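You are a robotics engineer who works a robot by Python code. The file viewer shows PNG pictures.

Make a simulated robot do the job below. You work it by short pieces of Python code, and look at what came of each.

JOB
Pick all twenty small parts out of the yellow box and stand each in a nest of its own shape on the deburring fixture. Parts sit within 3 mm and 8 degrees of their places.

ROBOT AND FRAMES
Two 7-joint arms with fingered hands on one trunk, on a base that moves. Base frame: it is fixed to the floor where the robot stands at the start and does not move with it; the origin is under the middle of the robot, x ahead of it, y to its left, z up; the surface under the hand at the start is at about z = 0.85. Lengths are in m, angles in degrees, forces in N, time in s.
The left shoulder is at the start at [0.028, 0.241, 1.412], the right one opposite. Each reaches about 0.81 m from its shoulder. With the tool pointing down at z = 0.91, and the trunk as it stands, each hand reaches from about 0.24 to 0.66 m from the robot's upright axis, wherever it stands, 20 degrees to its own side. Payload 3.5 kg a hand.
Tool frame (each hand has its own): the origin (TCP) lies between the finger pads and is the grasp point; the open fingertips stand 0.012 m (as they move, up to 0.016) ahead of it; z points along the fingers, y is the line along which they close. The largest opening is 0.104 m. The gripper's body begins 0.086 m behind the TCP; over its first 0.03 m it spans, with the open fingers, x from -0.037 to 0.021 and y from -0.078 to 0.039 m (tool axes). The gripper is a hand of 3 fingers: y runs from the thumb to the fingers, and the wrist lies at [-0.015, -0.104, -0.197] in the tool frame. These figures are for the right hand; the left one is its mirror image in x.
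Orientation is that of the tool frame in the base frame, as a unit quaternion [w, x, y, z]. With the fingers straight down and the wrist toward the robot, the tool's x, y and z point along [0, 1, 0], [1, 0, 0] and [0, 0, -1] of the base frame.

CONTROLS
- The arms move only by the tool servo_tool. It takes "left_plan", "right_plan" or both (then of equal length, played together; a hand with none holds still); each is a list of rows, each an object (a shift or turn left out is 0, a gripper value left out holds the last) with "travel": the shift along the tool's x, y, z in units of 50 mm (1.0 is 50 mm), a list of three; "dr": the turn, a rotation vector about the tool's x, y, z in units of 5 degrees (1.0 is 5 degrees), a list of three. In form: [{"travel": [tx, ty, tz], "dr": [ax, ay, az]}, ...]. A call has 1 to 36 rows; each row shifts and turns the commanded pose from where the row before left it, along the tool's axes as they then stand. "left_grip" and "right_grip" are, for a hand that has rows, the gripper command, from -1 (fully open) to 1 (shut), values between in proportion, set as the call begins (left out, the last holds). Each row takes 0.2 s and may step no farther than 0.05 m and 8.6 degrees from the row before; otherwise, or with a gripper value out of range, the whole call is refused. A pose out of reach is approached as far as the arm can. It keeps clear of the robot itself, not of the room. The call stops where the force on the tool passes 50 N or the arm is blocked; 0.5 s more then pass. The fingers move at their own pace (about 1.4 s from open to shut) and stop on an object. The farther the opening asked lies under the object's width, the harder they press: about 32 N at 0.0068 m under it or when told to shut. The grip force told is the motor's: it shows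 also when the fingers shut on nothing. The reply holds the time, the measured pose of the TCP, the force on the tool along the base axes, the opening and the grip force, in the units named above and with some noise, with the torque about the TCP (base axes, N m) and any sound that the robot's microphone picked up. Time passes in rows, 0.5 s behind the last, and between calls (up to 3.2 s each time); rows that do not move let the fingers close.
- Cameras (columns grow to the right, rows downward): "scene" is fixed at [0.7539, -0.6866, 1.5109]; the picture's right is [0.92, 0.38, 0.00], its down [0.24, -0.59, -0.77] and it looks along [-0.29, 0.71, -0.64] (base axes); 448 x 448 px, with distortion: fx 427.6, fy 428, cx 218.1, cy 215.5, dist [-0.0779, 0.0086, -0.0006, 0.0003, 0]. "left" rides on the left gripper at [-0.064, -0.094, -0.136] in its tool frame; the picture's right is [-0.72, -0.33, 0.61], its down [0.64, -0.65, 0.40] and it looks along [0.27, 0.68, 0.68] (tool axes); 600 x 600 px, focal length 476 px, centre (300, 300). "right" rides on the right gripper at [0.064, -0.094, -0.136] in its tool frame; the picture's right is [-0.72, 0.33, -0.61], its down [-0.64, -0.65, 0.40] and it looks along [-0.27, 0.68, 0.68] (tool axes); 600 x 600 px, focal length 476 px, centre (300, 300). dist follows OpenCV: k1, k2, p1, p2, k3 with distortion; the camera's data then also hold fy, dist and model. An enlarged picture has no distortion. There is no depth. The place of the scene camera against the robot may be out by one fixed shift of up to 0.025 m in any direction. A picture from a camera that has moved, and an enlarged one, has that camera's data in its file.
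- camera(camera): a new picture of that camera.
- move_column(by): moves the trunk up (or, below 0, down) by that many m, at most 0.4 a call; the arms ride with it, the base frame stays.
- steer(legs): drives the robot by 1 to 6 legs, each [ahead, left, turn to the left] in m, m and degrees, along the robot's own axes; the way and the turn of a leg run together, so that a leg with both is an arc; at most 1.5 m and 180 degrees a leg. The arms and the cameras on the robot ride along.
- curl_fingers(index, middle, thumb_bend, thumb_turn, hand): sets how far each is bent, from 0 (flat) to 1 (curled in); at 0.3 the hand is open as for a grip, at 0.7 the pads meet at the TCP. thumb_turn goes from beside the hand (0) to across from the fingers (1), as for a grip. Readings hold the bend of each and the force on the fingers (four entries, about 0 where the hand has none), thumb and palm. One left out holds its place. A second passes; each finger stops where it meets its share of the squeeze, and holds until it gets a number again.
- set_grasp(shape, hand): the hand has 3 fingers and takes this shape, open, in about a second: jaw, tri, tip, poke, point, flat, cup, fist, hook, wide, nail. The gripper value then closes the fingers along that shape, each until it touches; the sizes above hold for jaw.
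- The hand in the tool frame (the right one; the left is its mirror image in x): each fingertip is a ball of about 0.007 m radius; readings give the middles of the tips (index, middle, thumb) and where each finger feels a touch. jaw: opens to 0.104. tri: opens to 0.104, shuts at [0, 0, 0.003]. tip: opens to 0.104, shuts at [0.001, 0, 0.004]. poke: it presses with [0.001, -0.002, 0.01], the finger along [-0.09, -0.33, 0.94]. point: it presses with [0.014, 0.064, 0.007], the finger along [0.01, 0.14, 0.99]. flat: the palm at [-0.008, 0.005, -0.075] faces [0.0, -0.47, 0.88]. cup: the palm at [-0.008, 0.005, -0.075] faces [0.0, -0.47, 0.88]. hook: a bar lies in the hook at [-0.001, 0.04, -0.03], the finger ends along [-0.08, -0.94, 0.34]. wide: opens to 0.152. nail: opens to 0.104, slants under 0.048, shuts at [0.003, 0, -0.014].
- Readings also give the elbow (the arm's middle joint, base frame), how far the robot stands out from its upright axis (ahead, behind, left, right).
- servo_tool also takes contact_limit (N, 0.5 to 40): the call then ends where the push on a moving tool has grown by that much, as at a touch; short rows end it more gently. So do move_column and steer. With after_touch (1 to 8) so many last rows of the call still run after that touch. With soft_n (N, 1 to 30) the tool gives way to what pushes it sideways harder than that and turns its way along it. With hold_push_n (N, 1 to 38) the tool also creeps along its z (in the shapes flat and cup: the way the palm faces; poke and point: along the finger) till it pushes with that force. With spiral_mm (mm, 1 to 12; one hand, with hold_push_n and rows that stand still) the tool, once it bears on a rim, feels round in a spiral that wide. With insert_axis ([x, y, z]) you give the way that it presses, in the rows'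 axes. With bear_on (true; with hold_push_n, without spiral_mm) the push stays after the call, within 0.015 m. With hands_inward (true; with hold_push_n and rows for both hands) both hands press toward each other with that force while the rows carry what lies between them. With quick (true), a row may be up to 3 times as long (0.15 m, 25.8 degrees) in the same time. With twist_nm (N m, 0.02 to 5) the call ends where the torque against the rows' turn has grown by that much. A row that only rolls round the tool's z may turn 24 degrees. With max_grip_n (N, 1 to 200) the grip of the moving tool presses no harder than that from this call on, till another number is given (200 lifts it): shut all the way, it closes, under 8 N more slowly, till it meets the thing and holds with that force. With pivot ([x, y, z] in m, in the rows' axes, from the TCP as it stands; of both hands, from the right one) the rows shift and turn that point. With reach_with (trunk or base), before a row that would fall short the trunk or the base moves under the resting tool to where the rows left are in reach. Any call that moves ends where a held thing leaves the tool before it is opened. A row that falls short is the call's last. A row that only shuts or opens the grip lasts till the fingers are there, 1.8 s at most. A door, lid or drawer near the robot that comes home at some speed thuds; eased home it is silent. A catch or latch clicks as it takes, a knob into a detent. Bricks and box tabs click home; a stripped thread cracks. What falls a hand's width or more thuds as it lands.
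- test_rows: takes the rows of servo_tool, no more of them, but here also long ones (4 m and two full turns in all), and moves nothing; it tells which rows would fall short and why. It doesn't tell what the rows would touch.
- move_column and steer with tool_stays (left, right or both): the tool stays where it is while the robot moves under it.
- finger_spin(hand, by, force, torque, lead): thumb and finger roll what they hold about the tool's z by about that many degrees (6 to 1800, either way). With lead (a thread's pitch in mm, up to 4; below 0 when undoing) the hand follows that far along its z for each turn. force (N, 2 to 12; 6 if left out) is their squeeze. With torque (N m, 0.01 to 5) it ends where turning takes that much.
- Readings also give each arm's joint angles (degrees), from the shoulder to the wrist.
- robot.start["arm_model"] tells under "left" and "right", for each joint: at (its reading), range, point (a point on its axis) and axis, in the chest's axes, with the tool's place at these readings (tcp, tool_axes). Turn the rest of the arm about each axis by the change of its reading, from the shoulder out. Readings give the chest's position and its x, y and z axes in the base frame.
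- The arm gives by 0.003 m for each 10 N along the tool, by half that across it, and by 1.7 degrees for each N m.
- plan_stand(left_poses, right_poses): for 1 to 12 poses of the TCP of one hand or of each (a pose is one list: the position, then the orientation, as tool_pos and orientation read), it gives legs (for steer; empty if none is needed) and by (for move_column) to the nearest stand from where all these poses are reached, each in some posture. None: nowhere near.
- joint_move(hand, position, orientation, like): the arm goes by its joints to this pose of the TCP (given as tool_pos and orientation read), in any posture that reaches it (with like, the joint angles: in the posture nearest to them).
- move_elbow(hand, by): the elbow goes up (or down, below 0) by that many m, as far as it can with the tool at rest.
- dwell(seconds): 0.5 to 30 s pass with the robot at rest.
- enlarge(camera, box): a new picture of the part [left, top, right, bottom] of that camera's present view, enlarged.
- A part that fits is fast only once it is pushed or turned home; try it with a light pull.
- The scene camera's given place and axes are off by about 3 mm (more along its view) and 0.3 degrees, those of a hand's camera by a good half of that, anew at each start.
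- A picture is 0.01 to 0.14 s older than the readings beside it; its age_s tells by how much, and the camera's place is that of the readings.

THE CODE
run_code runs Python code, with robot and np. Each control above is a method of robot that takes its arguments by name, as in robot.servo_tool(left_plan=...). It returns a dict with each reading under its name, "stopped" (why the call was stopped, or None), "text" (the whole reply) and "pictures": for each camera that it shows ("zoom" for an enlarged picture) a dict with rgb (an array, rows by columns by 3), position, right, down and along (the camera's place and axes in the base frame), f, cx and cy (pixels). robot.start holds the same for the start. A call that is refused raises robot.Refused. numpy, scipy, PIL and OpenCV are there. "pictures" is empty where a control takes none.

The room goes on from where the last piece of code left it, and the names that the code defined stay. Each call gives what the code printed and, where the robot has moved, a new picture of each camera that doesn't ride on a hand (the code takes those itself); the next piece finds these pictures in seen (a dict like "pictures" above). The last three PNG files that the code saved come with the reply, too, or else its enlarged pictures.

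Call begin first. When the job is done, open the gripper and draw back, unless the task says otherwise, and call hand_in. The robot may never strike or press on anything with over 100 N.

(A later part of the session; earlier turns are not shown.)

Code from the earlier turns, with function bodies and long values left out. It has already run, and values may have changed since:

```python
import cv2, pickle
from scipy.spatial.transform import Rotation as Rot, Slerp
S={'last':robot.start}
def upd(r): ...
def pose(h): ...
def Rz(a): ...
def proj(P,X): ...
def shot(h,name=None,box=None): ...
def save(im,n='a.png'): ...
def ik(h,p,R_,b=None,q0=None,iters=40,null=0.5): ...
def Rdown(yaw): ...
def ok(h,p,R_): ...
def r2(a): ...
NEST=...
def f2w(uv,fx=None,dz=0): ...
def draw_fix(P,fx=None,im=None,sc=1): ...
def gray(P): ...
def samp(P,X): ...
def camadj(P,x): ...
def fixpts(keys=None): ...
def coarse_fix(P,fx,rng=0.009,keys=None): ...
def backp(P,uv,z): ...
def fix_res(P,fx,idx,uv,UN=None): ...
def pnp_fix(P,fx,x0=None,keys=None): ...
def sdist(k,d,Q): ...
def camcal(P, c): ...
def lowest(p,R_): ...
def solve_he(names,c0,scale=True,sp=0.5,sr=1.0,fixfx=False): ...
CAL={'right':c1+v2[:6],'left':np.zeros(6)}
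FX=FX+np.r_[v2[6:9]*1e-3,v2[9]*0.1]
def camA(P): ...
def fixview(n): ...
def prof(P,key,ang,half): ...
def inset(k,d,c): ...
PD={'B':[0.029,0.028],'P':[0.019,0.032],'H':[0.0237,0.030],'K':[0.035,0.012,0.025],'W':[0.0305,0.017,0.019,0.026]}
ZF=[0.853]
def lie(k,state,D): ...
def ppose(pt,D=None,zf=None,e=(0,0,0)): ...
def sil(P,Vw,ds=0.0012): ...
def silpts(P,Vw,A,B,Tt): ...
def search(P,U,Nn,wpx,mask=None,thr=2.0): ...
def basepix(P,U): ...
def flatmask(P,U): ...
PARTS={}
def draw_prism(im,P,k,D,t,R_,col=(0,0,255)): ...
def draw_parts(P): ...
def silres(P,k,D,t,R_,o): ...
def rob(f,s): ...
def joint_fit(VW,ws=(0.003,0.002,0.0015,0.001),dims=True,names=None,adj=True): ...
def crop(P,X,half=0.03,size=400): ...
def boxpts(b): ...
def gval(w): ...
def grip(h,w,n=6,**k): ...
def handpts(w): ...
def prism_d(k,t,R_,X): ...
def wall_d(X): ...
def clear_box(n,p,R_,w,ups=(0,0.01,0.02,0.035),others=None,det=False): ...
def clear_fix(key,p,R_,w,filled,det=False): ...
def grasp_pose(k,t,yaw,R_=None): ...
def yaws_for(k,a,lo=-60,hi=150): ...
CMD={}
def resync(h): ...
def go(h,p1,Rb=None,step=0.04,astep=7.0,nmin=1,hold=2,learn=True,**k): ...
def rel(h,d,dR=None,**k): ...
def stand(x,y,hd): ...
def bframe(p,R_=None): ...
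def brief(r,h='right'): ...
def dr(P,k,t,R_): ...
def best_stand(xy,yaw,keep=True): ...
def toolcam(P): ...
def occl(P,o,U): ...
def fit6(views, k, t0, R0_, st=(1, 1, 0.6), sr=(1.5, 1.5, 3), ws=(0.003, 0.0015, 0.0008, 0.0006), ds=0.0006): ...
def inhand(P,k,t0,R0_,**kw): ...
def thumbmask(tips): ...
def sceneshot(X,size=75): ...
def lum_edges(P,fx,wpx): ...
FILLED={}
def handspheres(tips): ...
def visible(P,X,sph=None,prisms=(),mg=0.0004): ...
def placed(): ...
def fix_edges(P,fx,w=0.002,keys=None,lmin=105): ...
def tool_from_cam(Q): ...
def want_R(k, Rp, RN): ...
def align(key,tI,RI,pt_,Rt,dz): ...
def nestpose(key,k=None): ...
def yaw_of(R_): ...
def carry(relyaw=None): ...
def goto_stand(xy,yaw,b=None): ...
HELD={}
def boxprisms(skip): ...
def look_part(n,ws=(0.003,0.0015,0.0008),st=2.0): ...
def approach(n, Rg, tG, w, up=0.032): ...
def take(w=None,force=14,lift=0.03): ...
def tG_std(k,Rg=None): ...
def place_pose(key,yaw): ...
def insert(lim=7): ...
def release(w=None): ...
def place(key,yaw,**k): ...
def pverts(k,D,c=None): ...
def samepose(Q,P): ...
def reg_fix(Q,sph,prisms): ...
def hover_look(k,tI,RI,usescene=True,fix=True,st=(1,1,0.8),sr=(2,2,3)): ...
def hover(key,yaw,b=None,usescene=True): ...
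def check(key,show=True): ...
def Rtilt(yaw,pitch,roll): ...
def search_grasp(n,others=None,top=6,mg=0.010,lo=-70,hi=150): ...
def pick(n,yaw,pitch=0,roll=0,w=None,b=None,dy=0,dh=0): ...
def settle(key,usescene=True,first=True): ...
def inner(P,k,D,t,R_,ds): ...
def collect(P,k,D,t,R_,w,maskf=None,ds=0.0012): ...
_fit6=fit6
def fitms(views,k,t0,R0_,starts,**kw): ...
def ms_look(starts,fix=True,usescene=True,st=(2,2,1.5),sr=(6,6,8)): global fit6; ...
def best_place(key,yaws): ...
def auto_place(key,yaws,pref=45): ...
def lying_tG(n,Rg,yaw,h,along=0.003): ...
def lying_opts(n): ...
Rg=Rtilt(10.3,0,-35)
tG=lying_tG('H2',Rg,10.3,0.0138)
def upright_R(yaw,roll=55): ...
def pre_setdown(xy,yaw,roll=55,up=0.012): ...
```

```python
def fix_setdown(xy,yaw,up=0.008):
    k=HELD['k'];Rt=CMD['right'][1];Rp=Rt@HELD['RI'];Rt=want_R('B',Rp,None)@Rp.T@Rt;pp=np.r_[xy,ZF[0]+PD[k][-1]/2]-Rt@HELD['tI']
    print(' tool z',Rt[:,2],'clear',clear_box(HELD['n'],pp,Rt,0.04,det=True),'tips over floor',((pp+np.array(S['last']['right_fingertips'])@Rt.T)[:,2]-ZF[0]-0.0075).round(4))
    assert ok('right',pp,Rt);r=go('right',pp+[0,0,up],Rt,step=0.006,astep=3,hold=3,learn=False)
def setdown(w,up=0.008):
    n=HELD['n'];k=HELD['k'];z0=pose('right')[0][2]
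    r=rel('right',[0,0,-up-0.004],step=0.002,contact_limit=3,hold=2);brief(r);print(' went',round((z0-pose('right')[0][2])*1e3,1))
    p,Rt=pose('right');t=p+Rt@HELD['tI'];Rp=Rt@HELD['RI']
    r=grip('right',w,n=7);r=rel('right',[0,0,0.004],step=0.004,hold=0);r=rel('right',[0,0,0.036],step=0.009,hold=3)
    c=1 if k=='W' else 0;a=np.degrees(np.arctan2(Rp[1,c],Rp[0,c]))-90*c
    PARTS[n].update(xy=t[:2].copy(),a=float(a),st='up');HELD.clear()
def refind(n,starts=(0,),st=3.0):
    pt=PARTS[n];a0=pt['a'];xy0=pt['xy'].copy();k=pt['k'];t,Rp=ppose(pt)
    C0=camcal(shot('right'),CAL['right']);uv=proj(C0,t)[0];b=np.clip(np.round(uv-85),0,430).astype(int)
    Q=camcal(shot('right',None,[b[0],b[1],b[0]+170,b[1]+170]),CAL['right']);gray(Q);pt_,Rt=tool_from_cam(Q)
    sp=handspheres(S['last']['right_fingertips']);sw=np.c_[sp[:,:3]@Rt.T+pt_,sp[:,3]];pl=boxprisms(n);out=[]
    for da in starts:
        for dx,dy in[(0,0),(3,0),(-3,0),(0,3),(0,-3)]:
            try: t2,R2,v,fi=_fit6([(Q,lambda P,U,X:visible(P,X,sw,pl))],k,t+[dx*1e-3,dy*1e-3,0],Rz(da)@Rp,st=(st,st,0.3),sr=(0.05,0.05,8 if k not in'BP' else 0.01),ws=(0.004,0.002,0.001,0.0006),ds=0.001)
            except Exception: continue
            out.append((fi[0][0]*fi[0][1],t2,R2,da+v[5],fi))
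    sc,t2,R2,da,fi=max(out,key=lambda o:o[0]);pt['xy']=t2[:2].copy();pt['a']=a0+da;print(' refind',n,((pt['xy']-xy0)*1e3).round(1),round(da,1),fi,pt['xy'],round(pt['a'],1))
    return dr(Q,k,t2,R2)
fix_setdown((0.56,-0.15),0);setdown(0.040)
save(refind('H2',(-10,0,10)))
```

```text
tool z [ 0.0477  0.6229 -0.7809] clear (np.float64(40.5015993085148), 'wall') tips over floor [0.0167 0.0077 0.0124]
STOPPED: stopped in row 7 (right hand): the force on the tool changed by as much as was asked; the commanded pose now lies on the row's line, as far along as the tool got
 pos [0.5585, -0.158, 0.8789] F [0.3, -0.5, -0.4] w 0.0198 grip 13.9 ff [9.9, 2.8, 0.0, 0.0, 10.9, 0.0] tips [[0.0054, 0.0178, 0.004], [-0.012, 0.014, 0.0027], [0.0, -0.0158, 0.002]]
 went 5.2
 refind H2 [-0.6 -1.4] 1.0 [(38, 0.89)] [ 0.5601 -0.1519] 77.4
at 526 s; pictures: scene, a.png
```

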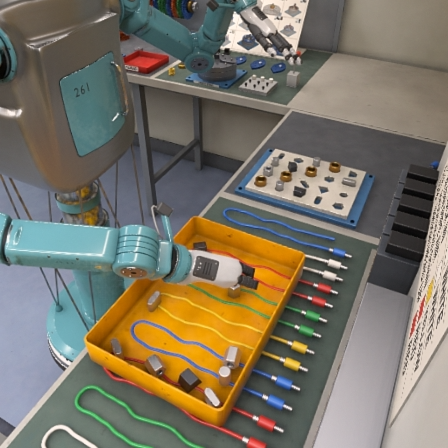

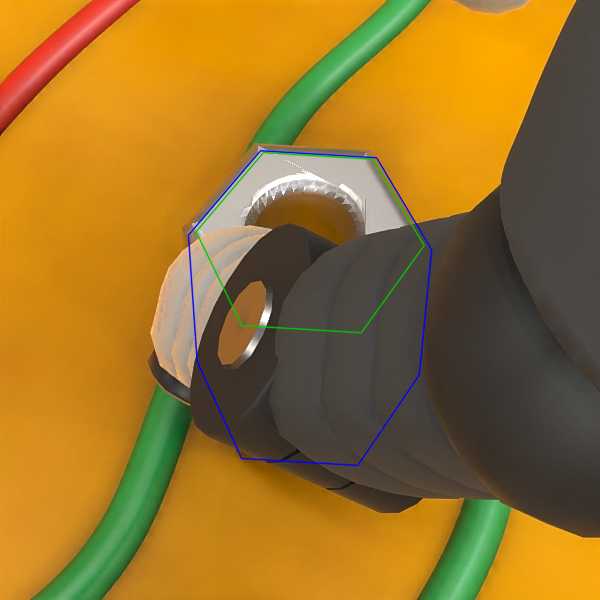

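```python
if pick('H2',17.4):
    HELD['tI']=tG_std('H');HELD['RI']=Rdown(17.4).T@ppose(PARTS['H2'])[1]
    save(ms_look([(0,0,a) for a in range(-30,30,10)],fix=False,usescene=False,st=(2,2,1),sr=(5,5,8)),'b.png')
    for key in[(3,2),(1,3),(4,0)]: best_place(key,yaws_for('H',NEST[key]['a']+FX[3],-25,140))
```

```text
clearance (np.float64(42.99554145715563), 'wall')
 part H2 corr [ 0.2  1.4 -0.1 -0.1] [(210, 0.86)] tool-cmd [-0.4  0.4 -0.9]
 pos [0.56, -0.1489, 0.8797] F [-0.04, -0.02, 0.21] w 0.0203 grip 9.8 ff [3.4, 4.8, 0.0, 0.0, 7.8, 0.1] tips [[0.0061, 0.0158, 0.0034], [-0.0112, 0.0181, 0.0041], [0.001, -0.0162, 0.0032]]
 pos [0.561, -0.1491, 0.9098] F [-0.21, -0.03, -0.84] w 0.0197 grip 14.3 ff [4.8, 6.8, 0.0, 0.1, 11.2, 0.0] tips [[0.0058, 0.0144, 0.0028], [-0.0112, 0.0187, 0.0036], [0.0, -0.0153, 0.0021]]
 in hand corr [-1.8  1.6 -0.8 -1.6  0.1 10.2] [(150, 0.91)]
  cand 140 [ 2.  -1.3  0.9] [ -1.3  -0.9 -10.5] [(151, 0.93)]
  cand 135 [ 2.  -1.3  0.8] [ -1.2  -0.9 -10.6] [(152, 0.89)]
  cand 130 [ 2.1 -1.3  0.8] [ -1.1  -0.9 -10.6] [(152, 0.86)]
  cand 82 [ 2.4 -2.1 -0.4] [  0.5  -0.7 -22.3] [(140, 0.59)]
 look: cam corr [0. 0. 0.] None part corr [  2.   -1.3   0.9   0.5  -1.4 -10.5] [(151, 0.93)]
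 options [(21, np.float64(-0.3), (4, 2)), (81, np.float64(-0.2), (3, 3)), (141, np.float64(-0.1), (2, 2))]
 options [(21, np.float64(2.0), (2, 3)), (81, np.float64(4.6), (1, 2)), (141, np.float64(15.5), (1, 2))]
 options [(-9, 50.0, None), (51, 50.0, None), (111, 50.0, None)]
at 538 s; pictures: scene, a.png, b.png
```

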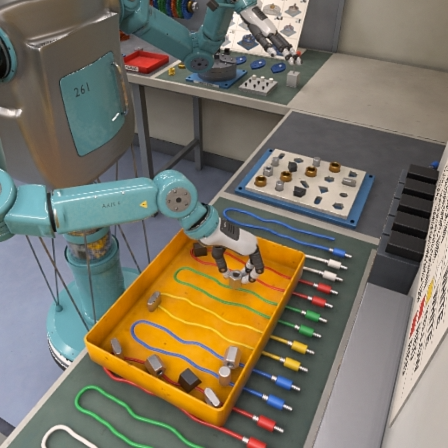

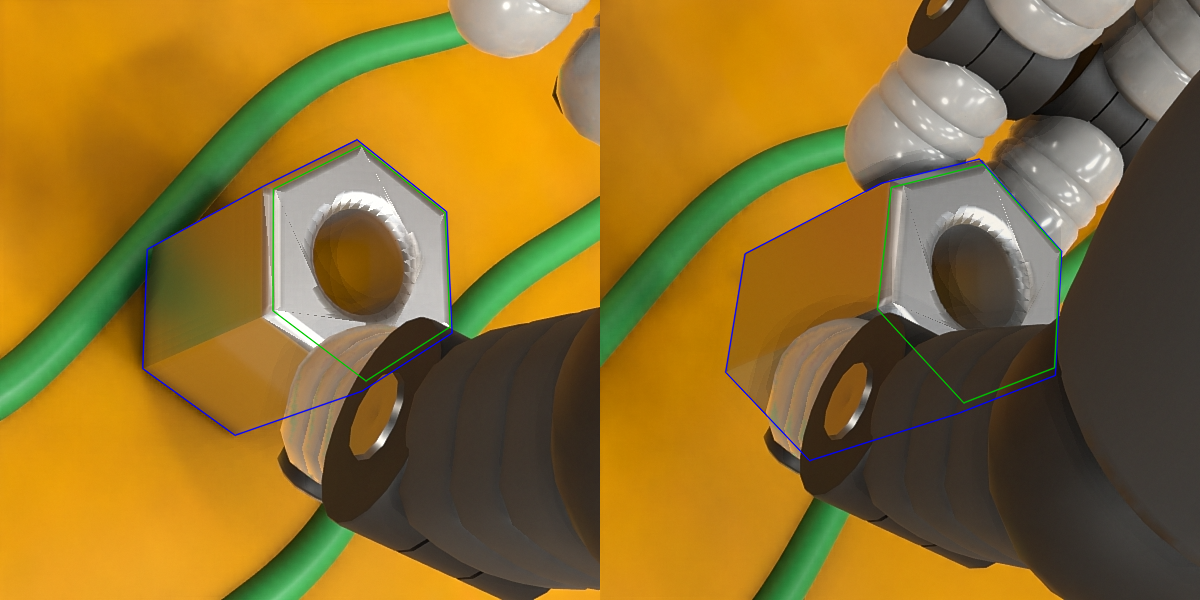

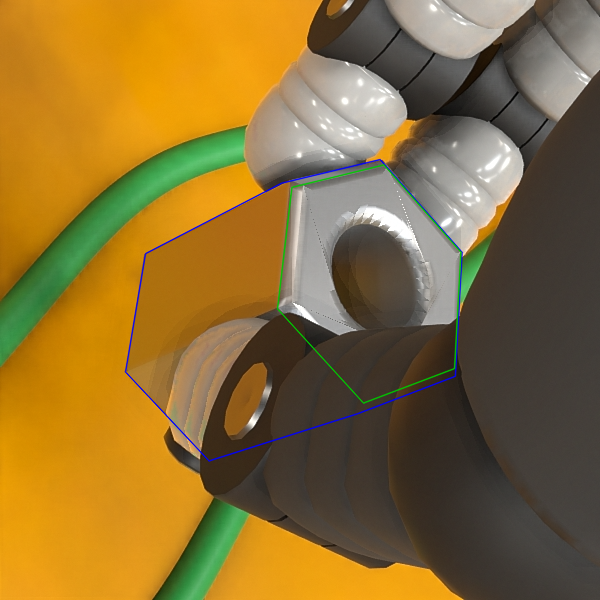

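```python
for y in(21,81,141):
    pp,Rt=place_pose((3,2),y);print(y,[(w,dz,round(float(clear_fix((3,2),pp+[0,0,dz],Rt,w,list(FILLED))),1)) for w in(0.020,0.029) for dz in(0,0.003,0.005)])
```

```text
21 [(0.02, 0, 2.9), (0.02, 0.003, 4.7), (0.02, 0.005, 5.9), (0.029, 0, 0.5), (0.029, 0.003, 2.2), (0.029, 0.005, 3.3)]
81 [(0.02, 0, 4.9), (0.02, 0.003, 6.2), (0.02, 0.005, 7.2), (0.029, 0, 0.9), (0.029, 0.003, 2.4), (0.029, 0.005, 3.7)]
141 [(0.02, 0, 3.3), (0.02, 0.003, 4.6), (0.02, 0.005, 5.7), (0.029, 0, 0.6), (0.029, 0.003, 2.1), (0.029, 0.005, 3.3)]
at 538 s; pictures: none, as the robot has not moved
```

```python
def insert(lim=7,maxdn=0.0155):
    key=HELD['key'];k=HELD['k'];Rt=CMD['right'][1];tips=np.array(S['last']['right_fingertips'])
    tipz=(HELD['ptrue']+tips@Rt.T)[:,2].min()-0.0075-FX[2];dn=min(maxdn,tipz-0.001);z0=pose('right')[0][2]
    r=rel('right',[0,0,-dn],step=0.002,contact_limit=lim,hold=3);brief(r);went=z0-pose('right')[0][2];print(' planned',round(dn*1e3,1),'went',round(went*1e3,1))
    return (not r['stopped']) or went>0.0095
if hover((3,2),81) and insert(maxdn=0.013): release(0.0295)
```

```text
place yaw 80.5 clear (np.float64(-0.2031218577086772), (3, 3))
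 stand [ 0.112   0.1991 15.    ]
 pos [0.658, 0.2976, 0.9073] F [-0.12, 0.16, -1.08] w 0.0192 grip 14.3 ff [5.8, 7.1, 0.0, 0.0, 11.0, 0.0] tips [[0.0055, 0.014, 0.0024], [-0.0109, 0.0174, 0.0036], [0.0001, -0.0161, 0.0029]]
 look: cam corr [-0.  -1.1 -0.1] (118, 0.87) part corr [ 1.3 -0.1 -0.5 -1.7  0.8 -2.5] [(150, 0.79), (167, 0.89)]
 part-nest mm [ 1.91 -0.89 19.7 ] turn needed [ 1.8 -0.7  2.6]
 look: cam corr [-0.1 -0.2 -0.1] (108, 0.87) part corr [ 0.  -0.  -0.   0.1  0.  -0. ] [(148, 0.8), (172, 0.81)]
 part-nest mm [ 1.01 -0.22 15.46] turn needed [-0.  0.  0.]
 look: cam corr [ 0.2  1.  -0.4] (108, 0.92) part corr [ 0.   0.1 -0.  -0.1  0.  -0.1] [(151, 0.78), (165, 0.85)]
 part-nest mm [-0.05  0.04 15.68] turn needed [ 0.1 -0.   0.1]
 pos [0.6576, 0.2982, 0.891] F [-0.36, -0.18, -1.1] w 0.0192 grip 14.2 ff [5.7, 7.1, 0.0, 0.0, 11.0, 0.0] tips [[0.0055, 0.014, 0.0024], [-0.0109, 0.0174, 0.0036], [0.0001, -0.0161, 0.0029]]
 planned 13.0 went 12.8
 seat (3, 2) H shift mm [ 0.5 -0.1 -0.2] turn [-0.9  0.3 -1.9] [(109, 0.86), (153, 0.8)] (131, 0.94)
12 placed
at 557 s; pictures: scene, b.png, c.png
```

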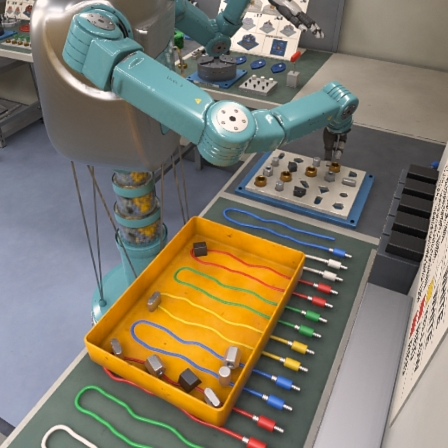

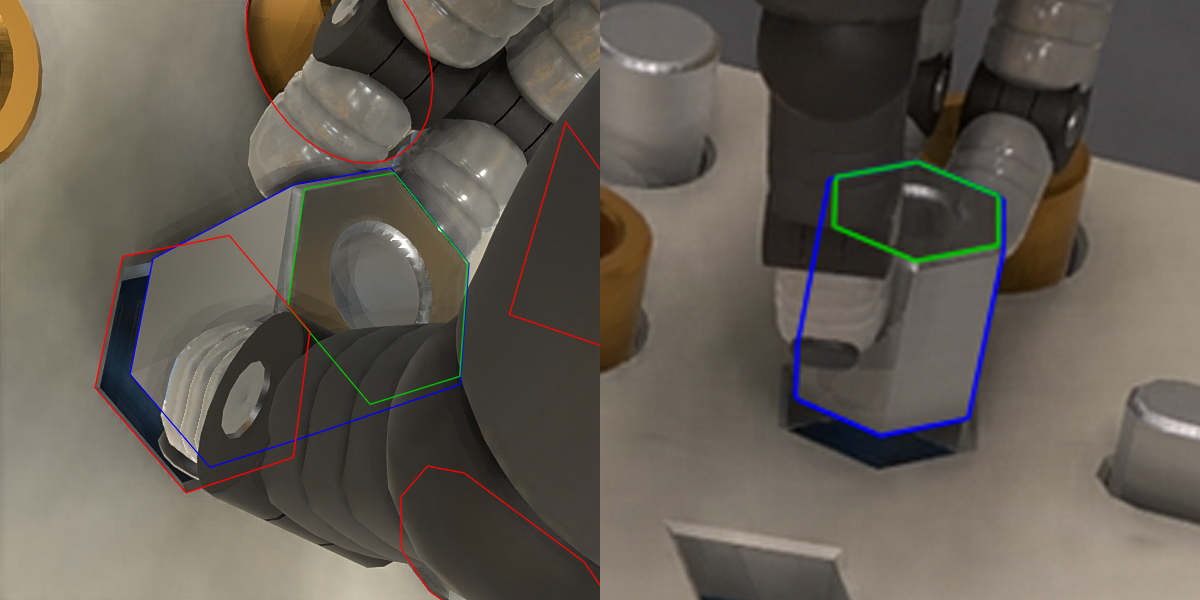

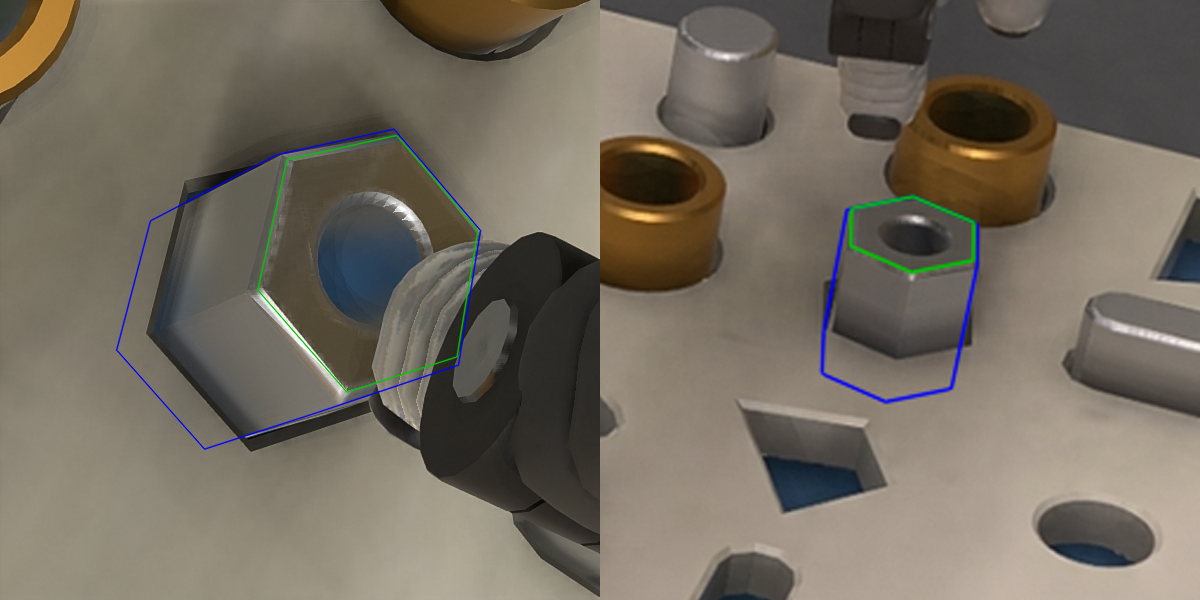

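```python
def tG_at(n,Rg,h,off=(0,0,0)):
    t,Rp=ppose(PARTS[n]);return Rg.T@(t-np.r_[t[:2],ZF[0]+h]-np.array(off))+[-0.002,0,0.0035]
n='K1';t,_=ppose(PARTS[n])
for pi in(15,18,20,25):
    Rg=Rtilt(-5.1,pi,0);print(pi,clear_box(n,t-Rg@tG_at(n,Rg,0.0145),Rg,0.024,det=True))
Rg=Rtilt(-5.1,20,0);tG=tG_at(n,Rg,0.0145)
for b in[(-0.05,0.0,0),(-0.05,-0.1,0),(-0.1,0,0),(-0.02,0.1,-10),(-0.05,0.1,-30)]: print(b,[int(ik('right',[0.428,-0.239,z],Rg,b)[2]) for z in(0.87,0.98)])
```

```text
15 (np.float64(1.8895557509624479), 'wall')
18 (np.float64(3.489447353726697), 'wall')
20 (np.float64(4.3635097009946975), 'wall')
25 (np.float64(6.661426889905012), 'wall')
(-0.05, 0.0, 0) [32, 28]
(-0.05, -0.1, 0) [29, 27]
(-0.1, 0, 0) [34, 28]
(-0.02, 0.1, -10) [36, 30]
(-0.05, 0.1, -30) [17, 29]
at 557 s; pictures: none, as the robot has not moved
```

```python
goto_stand(None,10,b=(-0.03,0.08,-10))
a=approach('K1',Rg,tG,0.024,up=0.03);save(a,'a.png');print(HELD['d'])
assert np.abs(HELD['v'][:2]).max()<2.5
b=take(w=0.014,force=10,lift=0.02)
if b is not None: save(np.hstack([a,b]),'a.png')
save(sceneshot(pose('right')[0])['rgb'],'b.png');print(S['last'].get('right_touch'))
```

```text
stand [ -0.0337   0.0827 -10.1   ]
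 clearance (np.float64(4.3635097009946975), 'wall')
 part K1 corr [-1.2  0.  -0.1 -2.8] [(125, 0.46)] tool-cmd [-0.5 -0.8 -0.7]
[-0.001   0.0011 -0.0293]
 pos [0.4287, -0.2361, 0.8714] F [0.2, 0.0, 0.34] w 0.0109 grip 10.3 ff [5.3, 3.7, 0.1, 0.0, 8.6, 0.0] tips [[0.0061, 0.0097, 0.0027], [-0.0107, 0.0106, 0.0035], [0.0003, -0.013, 0.002]]
 pos [0.4293, -0.2361, 0.8923] F [-0.02, 0.25, -0.59] w 0.0101 grip 10.0 ff [4.7, 3.3, 0.0, 0.1, 7.7, 0.0] tips [[0.0061, 0.0109, 0.0044], [-0.0107, 0.0106, 0.0035], [0.0003, -0.013, 0.002]]
 in hand corr [ 0.2 -1.6 -0.2 10.5  1.1  4. ] [(97, 0.79)]
[[0.0059, 0.0054, 0.0048], [-0.0096, 0.0053, 0.005], [0.0002, -0.0084, 0.0013]]
at 573 s; pictures: scene, a.png, b.png
```

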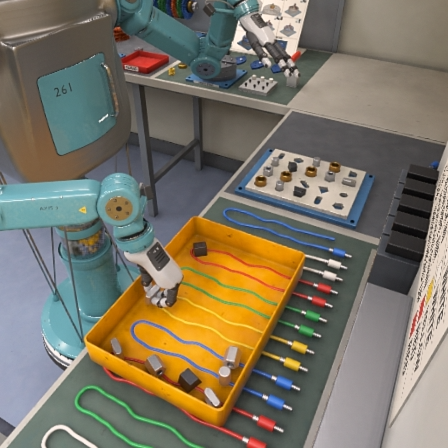

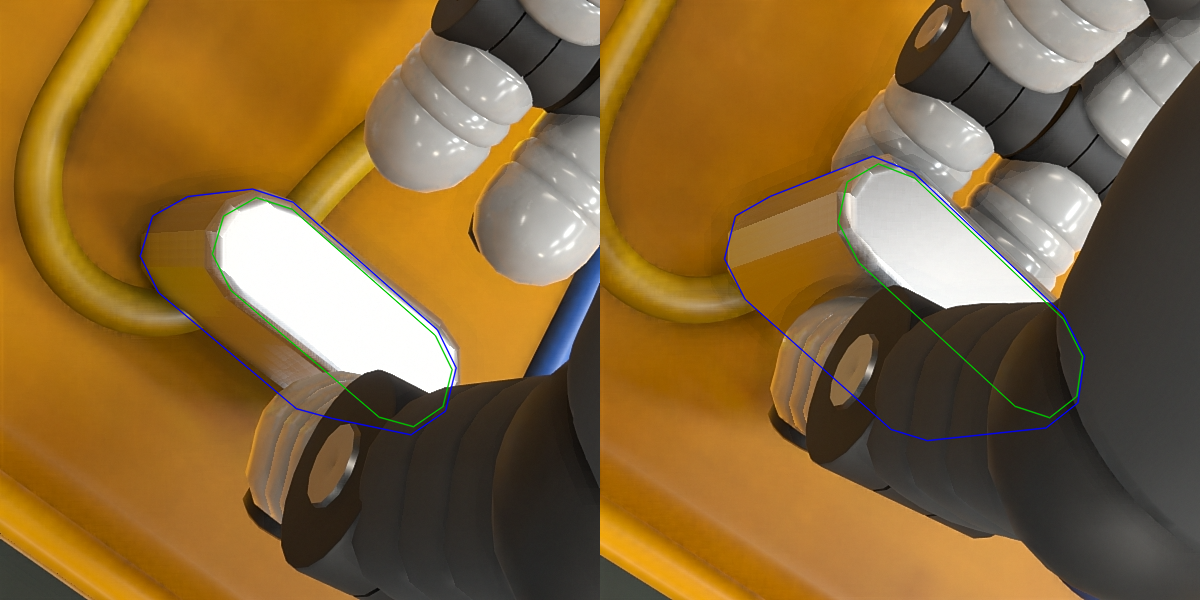

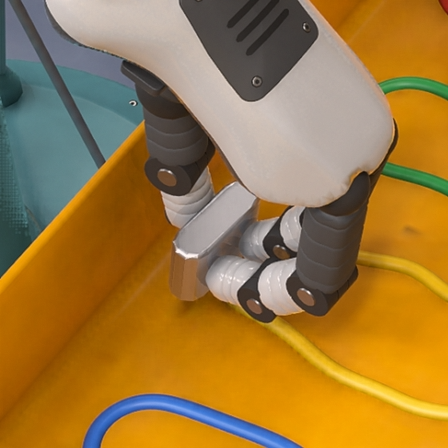

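```python
def hand_R_for(xy,dyaw,st='up',a=None):
    k=HELD['k'];Rt=Rz(dyaw)@CMD['right'][1];Rp=Rt@HELD['RI'];return want_R('B',Rp,None)@Rp.T@Rt
def carry_in_box(xy,dyaw,z=0.925):
    Rt=hand_R_for(xy,dyaw);p=CMD['right'][0]
    r=rel('right',[0,0,z-p[2]],step=0.012,hold=0)
    pp=np.r_[xy,0]-Rt@HELD['tI'];pp[2]=z;assert ok('right',pp,Rt)
    r=go('right',pp,CMD['right'][1] if abs(dyaw)<1 else Rt,step=0.015,astep=4,hold=0);r=go('right',pp-[0,0,z-0.90],Rt,step=0.01,astep=4,hold=4)
TILTS=[(0,0,0),(8,0,0),(-8,0,0),(0,8,0),(0,-8,0),(0,0,6),(0,0,-6)]
carry_in_box((0.52,-0.19),0)
a=ms_look(TILTS,fix=False,usescene=False,st=(2,2,1.5),sr=(6,6,6));print((CMD['right'][1]@HELD['RI'])[:,2])
save(np.hstack([a,cv2.resize(sceneshot(pose('right')[0])['rgb'],(600,600))]))
```

```text
cand 83 [-0.2 -0.1  0. ] [ 2.2  0.1 -1.6] [(98, 0.85)]
  cand 83 [-0.3  0.   0.3] [ 1.9  0.2 -1.5] [(98, 0.85)]
  cand 83 [-0.2 -0.1  0. ] [ 2.2  0.1 -1.6] [(98, 0.85)]
  cand 82 [-0.1 -0.2 -0.2] [ 2.4  0.  -1.6] [(98, 0.84)]
 look: cam corr [0. 0. 0.] None part corr [-0.2 -0.1  0.   0.4  2.1 -1.6] [(98, 0.85)]
[ 0.0379 -0.0069  0.9993]
at 577 s; pictures: scene, a.png
```

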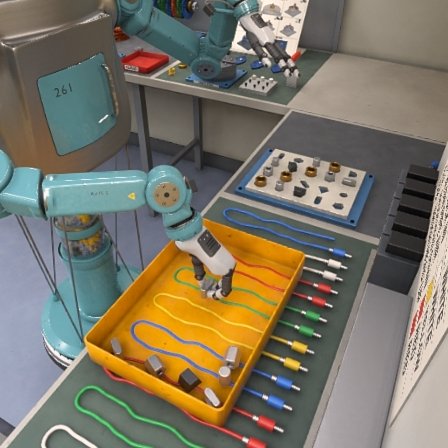

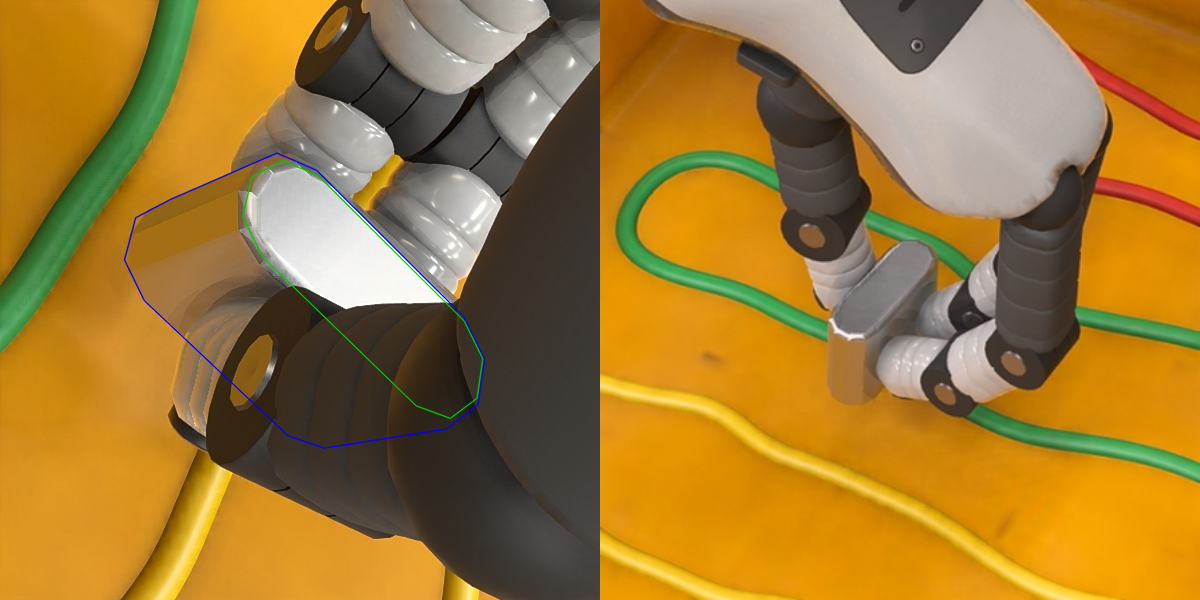

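```python
fix_setdown((0.52,-0.19),0);setdown(0.028)
save(refind('K1',(-5,0,5)),'c.png')
y=(PARTS['K1']['a']+90+45)%180-45;print(y)
if pick('K1',y):
    o=best_place((2,1),[40]);
    if o[0][1]>1: place((2,1),40)
```

```text
tool z [-0.1257  0.0152 -0.992 ] clear (np.float64(70.71871407942999), 'wall') tips over floor [0.0042 0.0052 0.0097]
STOPPED: stopped in row 7 (right hand): the force on the tool changed by as much as was asked; the commanded pose now lies on the row's line, as far along as the tool got
 pos [0.5225, -0.1894, 0.872] F [-0.1, -1.0, -0.1] w 0.0103 grip 10.2 ff [5.0, 3.6, 0.1, 0.1, 8.3, 0.0] tips [[0.0061, 0.0097, 0.0042], [-0.0112, 0.0108, 0.0034], [-0.0005, -0.0145, 0.0033]]
 went 7.5
 refind K1 [-0.2  2.6] 4.5 [(81, 0.69)] [ 0.5203 -0.1885] 80.9
-9.068435901743356
 clearance (np.float64(74.95436666976802), 'wall')
 part K1 corr [ 0.5 -1.8 -0.2 -0.2] [(125, 0.66)] tool-cmd [ 0.5  1.9 -1.7]
 pos [0.5205, -0.1896, 0.8784] F [0.0, 0.13, 0.18] w 0.0094 grip 13.7 ff [8.8, 4.7, 0.1, 0.0, 13.6, 0.0] tips [[0.0068, 0.0095, 0.0039], [-0.0103, 0.0101, 0.0039], [0.0009, -0.0135, 0.0029]]
 pos [0.5195, -0.1888, 0.9072] F [-0.35, 0.0, -0.96] w 0.0084 grip 13.8 ff [8.3, 4.5, 0.0, 0.0, 12.8, 0.0] tips [[0.0059, 0.01, 0.004], [-0.0103, 0.0101, 0.0039], [0.0007, -0.0117, 0.0029]]
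 in hand corr [ 0.5 -0.3 -0.1  1.8  0.4  2.3] [(104, 0.84)]
 options [(42, np.float64(6.6), (2, 2))]
 place yaw 42.4 clear (np.float64(6.583934164730439), (2, 2))
 stand [ 0.0265  0.1749 10.    ]
 pos [0.6045, 0.252, 0.9059] F [-0.06, 0.02, -0.75] w 0.0086 grip 14.2 ff [8.0, 4.7, 0.0, 0.0, 12.7, 0.0] tips [[0.0059, 0.01, 0.004], [-0.0113, 0.01, 0.004], [-0.0007, -0.0124, 0.0023]]
 look: cam corr [-0.2  0.8 -1.7] (160, 0.88) part corr [ 0.6 -0.6  0.1 -0.4  3.3  3.7] [(106, 0.87), (127, 0.61)]
 part-nest mm [ 0.55 -0.73 20.48] turn needed [ 0.4 -2.9 -3.7]
 look: cam corr [-0.9 -1.  -0.5] (153, 0.83) part corr [-0.2  0.1  0.1  0.6  0.5 -0.2] [(108, 0.86), (129, 0.67)]
 part-nest mm [-0.09  0.14 16.09] turn needed [-0.7 -0.9  0. ]
 pos [0.6049, 0.2531, 0.888] F [-0.12, -0.66, 1.95] w 0.0086 grip 14.3 ff [8.1, 4.8, 0.0, 0.0, 15.9, 0.1] tips [[0.0059, 0.01, 0.004], [-0.0113, 0.01, 0.004], [0.0002, -0.0132, 0.0021]]
 planned 14.7 went 11.8
 seat (2, 1) K shift mm [-0.3  0.2  0.7] turn [0.7 0.6 0.7] [(72, 0.5), (90, 0.9)] (182, 0.82)
13 placed
at 615 s; pictures: scene, a.png, b.png, c.png
```

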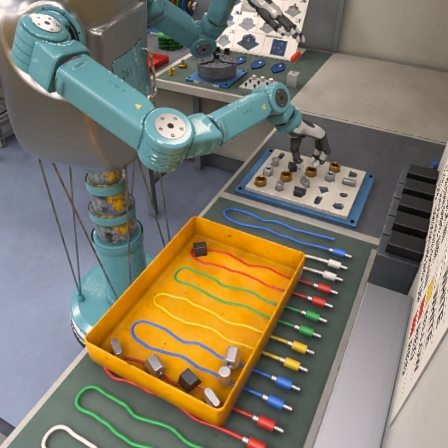

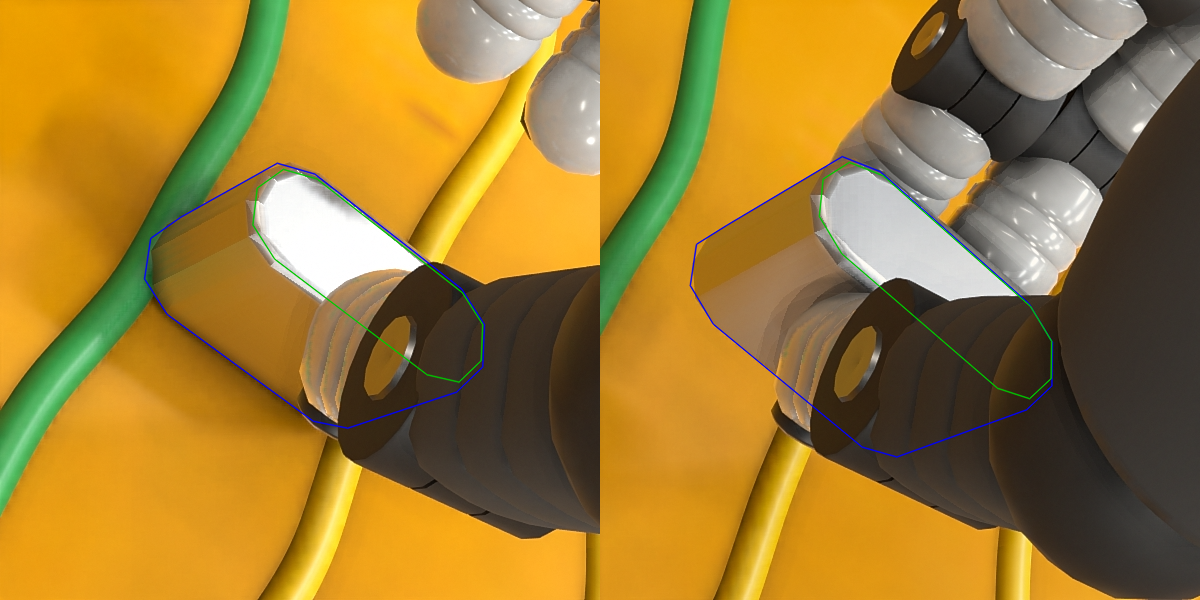

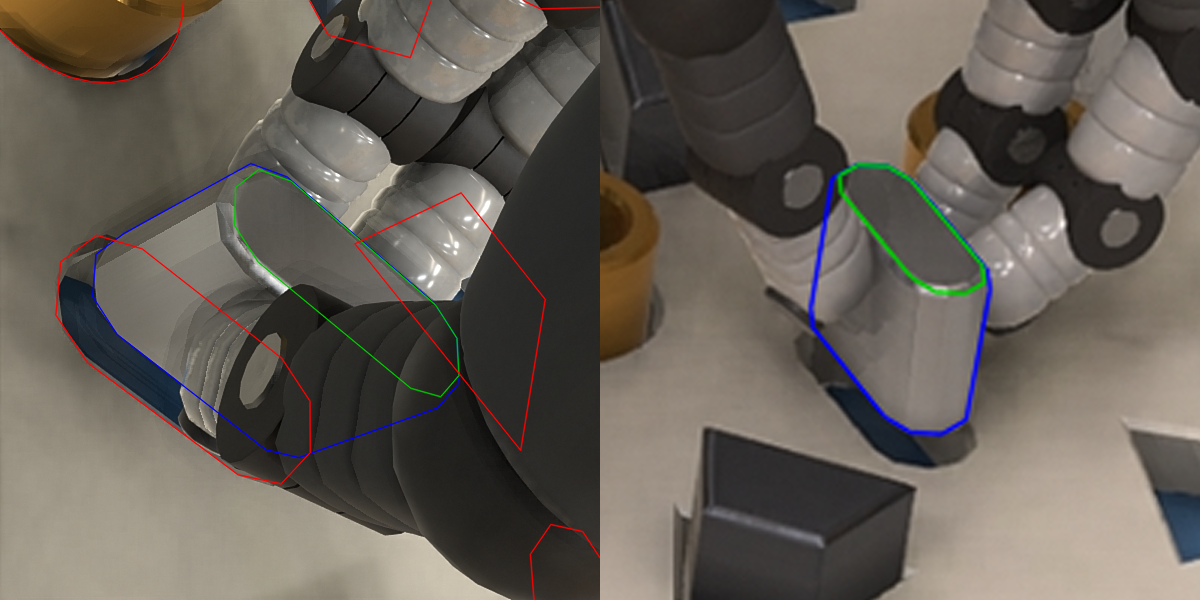

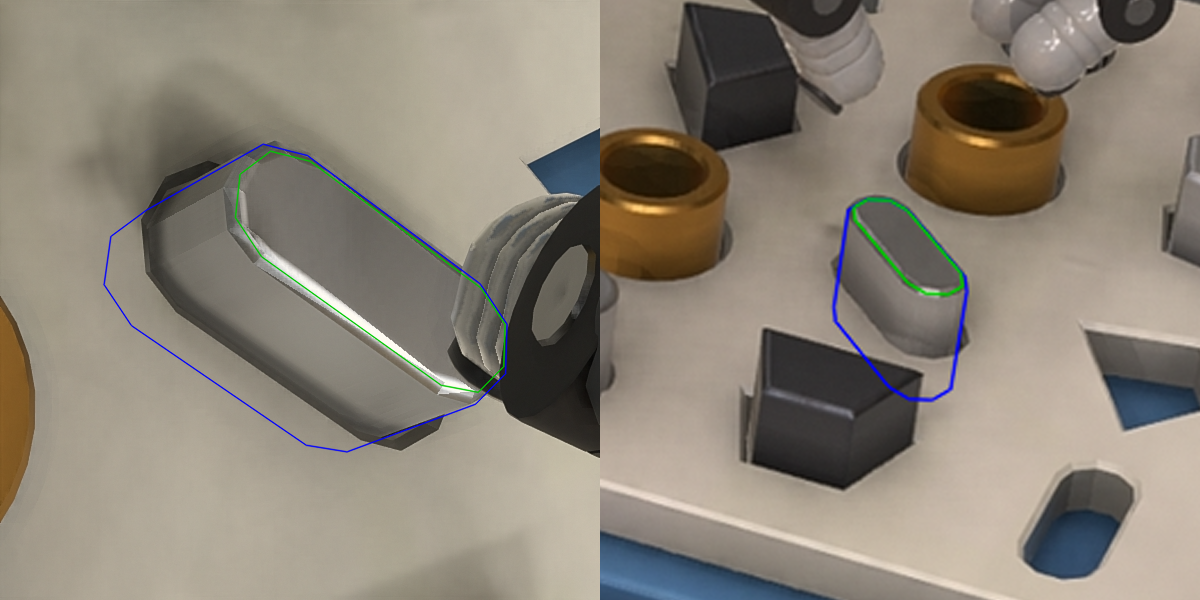

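```python
print([(y,best_stand((0.55,-0.17),y)[:2]) for y in(-80,-70,-60,-50)])
n='W4';t,_=ppose(PARTS[n]);y=PARTS[n]['a']
for pi in(0,5,10):
    Rg=Rtilt(y,pi,-30);tG=lying_tG(n,Rg,y,0.0128,0.002);print(pi,clear_box(n,t-Rg@tG,Rg,0.038,det=True))
Rg=Rtilt(y,0,-30)
for b in[(0.05,-0.05,0),(0.05,-0.1,10),(0.08,-0.05,10),(0.05,-0.15,20),(0.08,0.0,0),(0.02,-0.1,10)]:
    print(b,'pick',[int(ik('right',[0.56,-0.36,z],Rg,b)[2]) for z in(0.868,0.98)],'down',[(yy,[int(ik('right',[0.55,-0.17,z],Rtilt(yy,0,58),b)[2]) for z in(0.872,0.93)]) for yy in(10,20,30,40)])
print([(yy,clear_box('W4',np.array([0.55,-0.17,0.870]),Rtilt(yy,0,58),0.04,det=True)) for yy in(10,20,30,40)])
```

```text
[(-80, (array([-0.02,  0.25, -5.  ]), np.float64(8.352439769023286))), (-70, (array([  0.005,   0.25 , -15.   ]), np.float64(16.095440652150458))), (-60, (array([  0.03,   0.25, -25.  ]), np.float64(23.167780523157038))), (-50, (array([  0.03,   0.25, -25.  ]), np.float64(27.029652682041466)))]
0 (np.float64(3.8365684809840412), 'wall')
5 (np.float64(5.591300376475459), 'wall')
10 (np.float64(7.058551301584034), 'wall')
(0.05, -0.05, 0) pick [44, 32] down [(10, [45, 48]), (20, [44, 48]), (30, [33, 44]), (40, [12, 32])]
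(0.05, -0.1, 10) pick [33, 20] down [(10, [49, 43]), (20, [48, 51]), (30, [48, 50]), (40, [38, 42])]
(0.08, -0.05, 10) pick [31, 18] down [(10, [49, 38]), (20, [53, 46]), (30, [48, 48]), (40, [40, 40])]
(0.05, -0.15, 20) pick [24, 10] down [(10, [45, 34]), (20, [51, 41]), (30, [51, 50]), (40, [48, 47])]
(0.08, 0.0, 0) pick [43, 31] down [(10, [49, 50]), (20, [49, 49]), (30, [40, 41]), (40, [25, 33])]
(0.02, -0.1, 10) pick [39, 27] down [(10, [47, 50]), (20, [46, 50]), (30, [40, 48]), (40, [24, 39])]
[(10, (np.float64(8.845284313418029), 'wall')), (20, (np.float64(5.706183000552548), 'wall')), (30, (np.float64(5.69027463161971), 'wall')), (40, (np.float64(8.790615560982102), 'wall'))]
at 615 s; pictures: none, as the robot has not moved
```

```python
print([(xy,clear_box('W4',np.array(xy+[0.870]),Rtilt(30,0,58),0.04,det=True)) for xy in([0.53,-0.12],[0.55,-0.11],[0.52,-0.15])])
goto_stand(None,60,b=(0.05,-0.05,8))
Rg=Rtilt(y,3,-32);tG=lying_tG(n,Rg,y,0.0132,0.002)
a=approach('W4',Rg,tG,0.038,up=0.028);save(a,'a.png');print(HELD['d'])
assert np.abs(HELD['v'][:2]).max()<2.5
b=take(w=0.022,force=10,lift=0.015)
if b is not None: save(np.hstack([a,b]),'a.png')
save(sceneshot(pose('right')[0])['rgb'],'b.png');print(S['last'].get('right_touch'))
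```

```text
[([0.53, -0.12], (np.float64(38.179094452872064), 'wall')), ([0.55, -0.11], (np.float64(33.059397296804605), 'wall')), ([0.52, -0.15], (np.float64(15.23698533891115), 'wall'))]
 stand [ 0.0513 -0.046   7.8   ]
 clearance (np.float64(5.210853306688082), 'wall')
 part W4 corr [-0.8 -0.4 -0.  -0.1] [(272, 0.74)] tool-cmd [-0.6 -0.1 -0.4]
[-0.0001 -0.0005 -0.0277]
 pos [0.5563, -0.3573, 0.872] F [0.33, 0.38, 3.24] w 0.0153 grip 10.1 ff [9.0, 2.0, 0.1, 0.0, 10.6, 0.1] tips [[0.0057, 0.0149, 0.0049], [-0.0108, 0.0129, 0.0047], [-0.0003, -0.0172, 0.0028]]
 pos [0.5547, -0.357, 0.8849] F [0.11, 0.02, -1.3] w 0.0138 grip 10.3 ff [7.2, 2.2, 0.0, 0.0, 9.5, 0.0] tips [[0.0061, 0.0157, 0.005], [-0.0108, 0.0129, 0.0047], [0.0005, -0.0167, 0.0026]]
 in hand corr [-0.6 -0.6  1.2  2.4 -3.8  2.5] [(103, 0.58)]
[[0.007, 0.0119, 0.0064], [-0.0093, 0.0069, 0.0048], [0.0021, -0.012, 0.0051]]
at 631 s; pictures: scene, a.png, b.png
```

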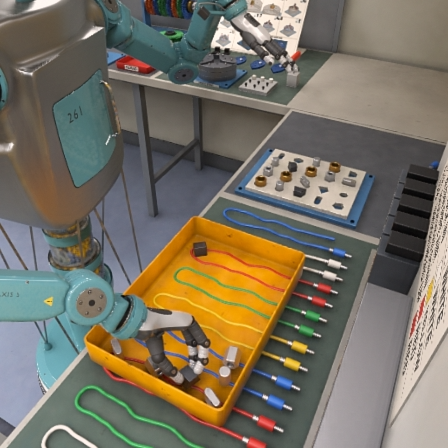

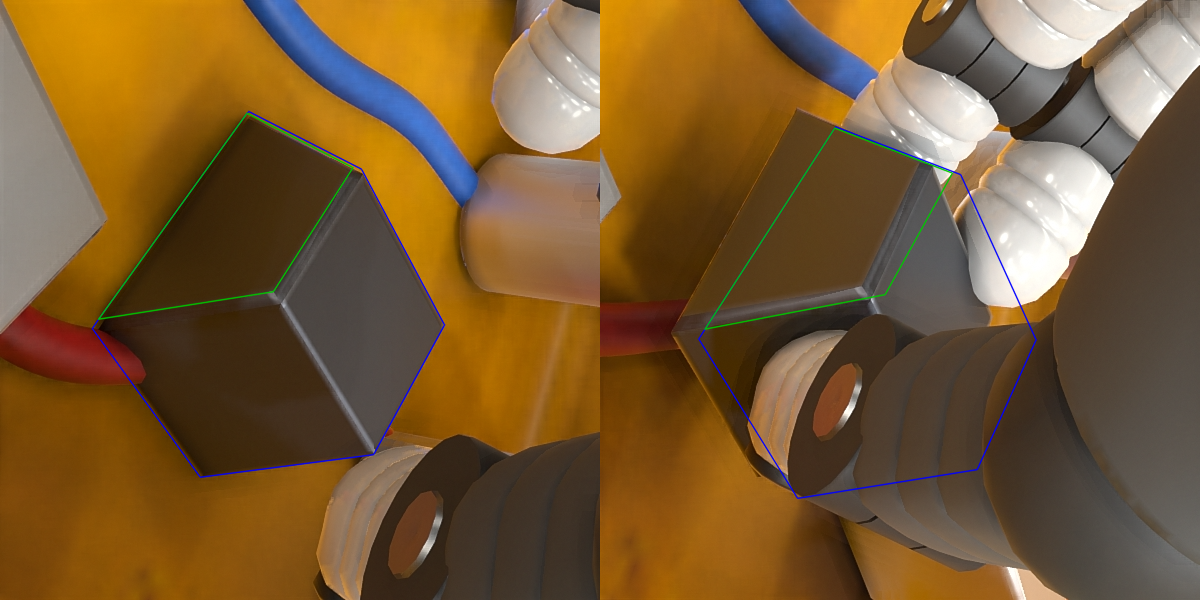

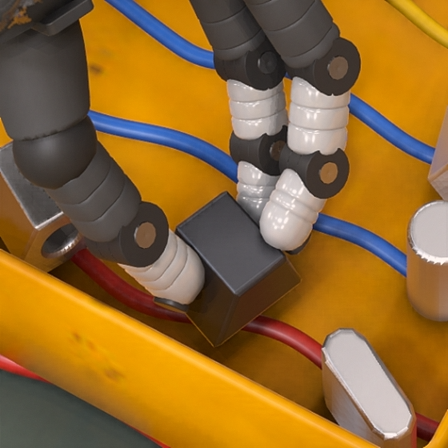

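```python
def hand_fit(starts=((0,0,0),),shifts=((0,0,0),),st=(2,2,2),sr=(6,6,6)):
    k=HELD['k'];Cl=shot('right',None,[190,310,370,490]);gray(Cl);Q=toolcam(Cl);sp=handspheres(S['last']['right_fingertips']);out=[]
    for sh in shifts:
        for rv in starts:
            try: t,R_,v,fi=_fit6([(Q,lambda P,U,X:visible(P,X,sp))],k,HELD['tI']+np.array(sh)*1e-3,Rot.from_rotvec(np.radians(rv)).as_matrix()@HELD['RI'],st=st,sr=sr,ds=0.0008)
            except Exception: continue
            out.append((fi[0][0]*fi[0][1],t,R_,fi))
    sc,t,R_,fi=max(out,key=lambda o:o[0]);print(' hand fit shift',((t-HELD['tI'])*1e3).round(1),'turn',np.degrees(Rot.from_matrix(R_@HELD['RI'].T).as_rotvec()).round(1),fi)
    HELD.update(tI=t,RI=R_);return dr(Q,k,t,R_)
HELD['tI']=tG.copy();HELD['RI']=Rg.T@ppose(PARTS['W4'])[1]
dn=Rg.T@[0,0,-1]
a=hand_fit([(0,0,0),(0,8,0),(0,-8,0)],[dn*s for s in(2,4,6)])
print('part bottom over floor',((pverts('W',PD['W'])@HELD['RI'].T+HELD['tI'])@pose('right')[1].T+pose('right')[0])[:,2].min()-ZF[0])
r=upd(robot.dwell(seconds=2));brief(r);b=hand_fit();save(np.hstack([a,b]))
```

```text
hand fit shift [ 2.9 -0.2  3.8] turn [ 2.9  1.3 -1.3] [(141, 0.88)]
part bottom over floor 0.010983976874007206
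 pos [0.5546, -0.3569, 0.8847] F [-0.12, 0.04, -1.1] w 0.0138 grip 9.8 ff [7.6, 2.1, 0.1, 0.1, 10.0, 0.1] tips [[0.0061, 0.0157, 0.005], [-0.0108, 0.0129, 0.0047], [0.0005, -0.0167, 0.0026]]
 hand fit shift [-0.2  0.2  0.5] turn [ 0.2  0.5 -0.4] [(140, 0.8)]
at 633 s; pictures: scene, a.png
```

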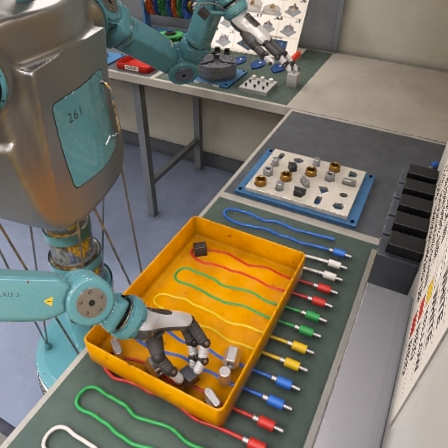

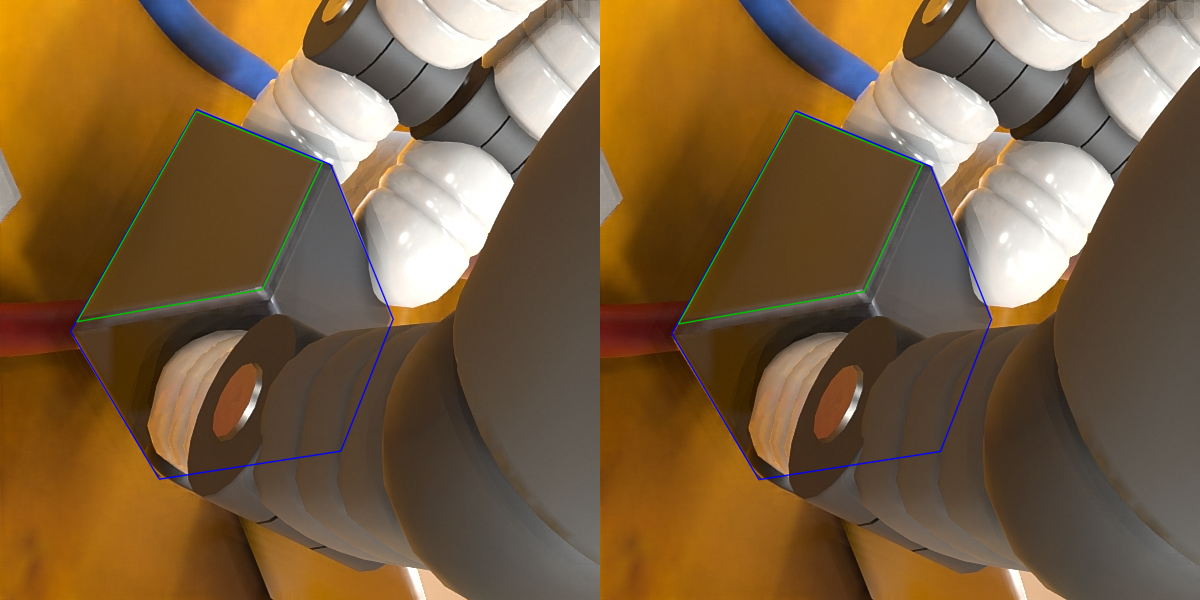

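```python
def path_clear(n,p0,Ra,p1,Rb,w=0.03):
    rv=Rot.from_matrix(Ra.T@Rb).as_rotvec();o=[]
    for s in np.linspace(0,1,15): o.append(clear_box(n,p0+(p1-p0)*s,Ra@Rot.from_rotvec(rv*s).as_matrix(),w,ups=(0,),det=True))
    return min(o)
def low_go(p1,Rb,**k):
    c=path_clear(HELD['n'],*CMD['right'],np.array(p1),Rb);print(' path clear',c);assert c[0]>2 and ok('right',p1,Rb)
    r=go('right',p1,Rb,**k);assert not r['stopped'] and not r.get('off');return r
p,Rc=CMD['right']
low_go(np.r_[p[:2],0.91],Rc,step=0.008,hold=0)
low_go([0.535,-0.20,0.905],Rc,step=0.015,hold=0)
Rt=upright_R(30,58);print(Rt[:,2],yaw_of(Rt))
r=low_go([0.53,-0.125,0.897],Rt,step=0.012,astep=5,hold=4);brief(r)
save(hand_fit([(0,0,0),(0,8,0),(0,-8,0),(8,0,0),(-8,0,0)]));print((CMD['right'][1]@HELD['RI'])[:,2])
```

```text
path clear (np.float64(8.559290685747998), 'wall')
 path clear (np.float64(13.5122929826064), 'wall')
[-0.4133  0.7207 -0.5566] 30.004002591156315
 path clear (np.float64(57.2494714432771), 'wall')
 pos [0.5302, -0.1244, 0.8976] F [0.05, -0.26, -0.64] w 0.0138 grip 9.7 ff [7.3, 1.9, 0.0, 0.1, 9.7, 0.0] tips [[0.0061, 0.0154, 0.0058], [-0.0108, 0.0129, 0.0047], [0.0002, -0.0172, 0.0026]]
 hand fit shift [ 0.2 -0.6  0. ] turn [-0.2  0.2 -1.8] [(139, 0.91)]
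[ 0.0243  0.0174 -0.9996]
at 641 s; pictures: scene, a.png
```

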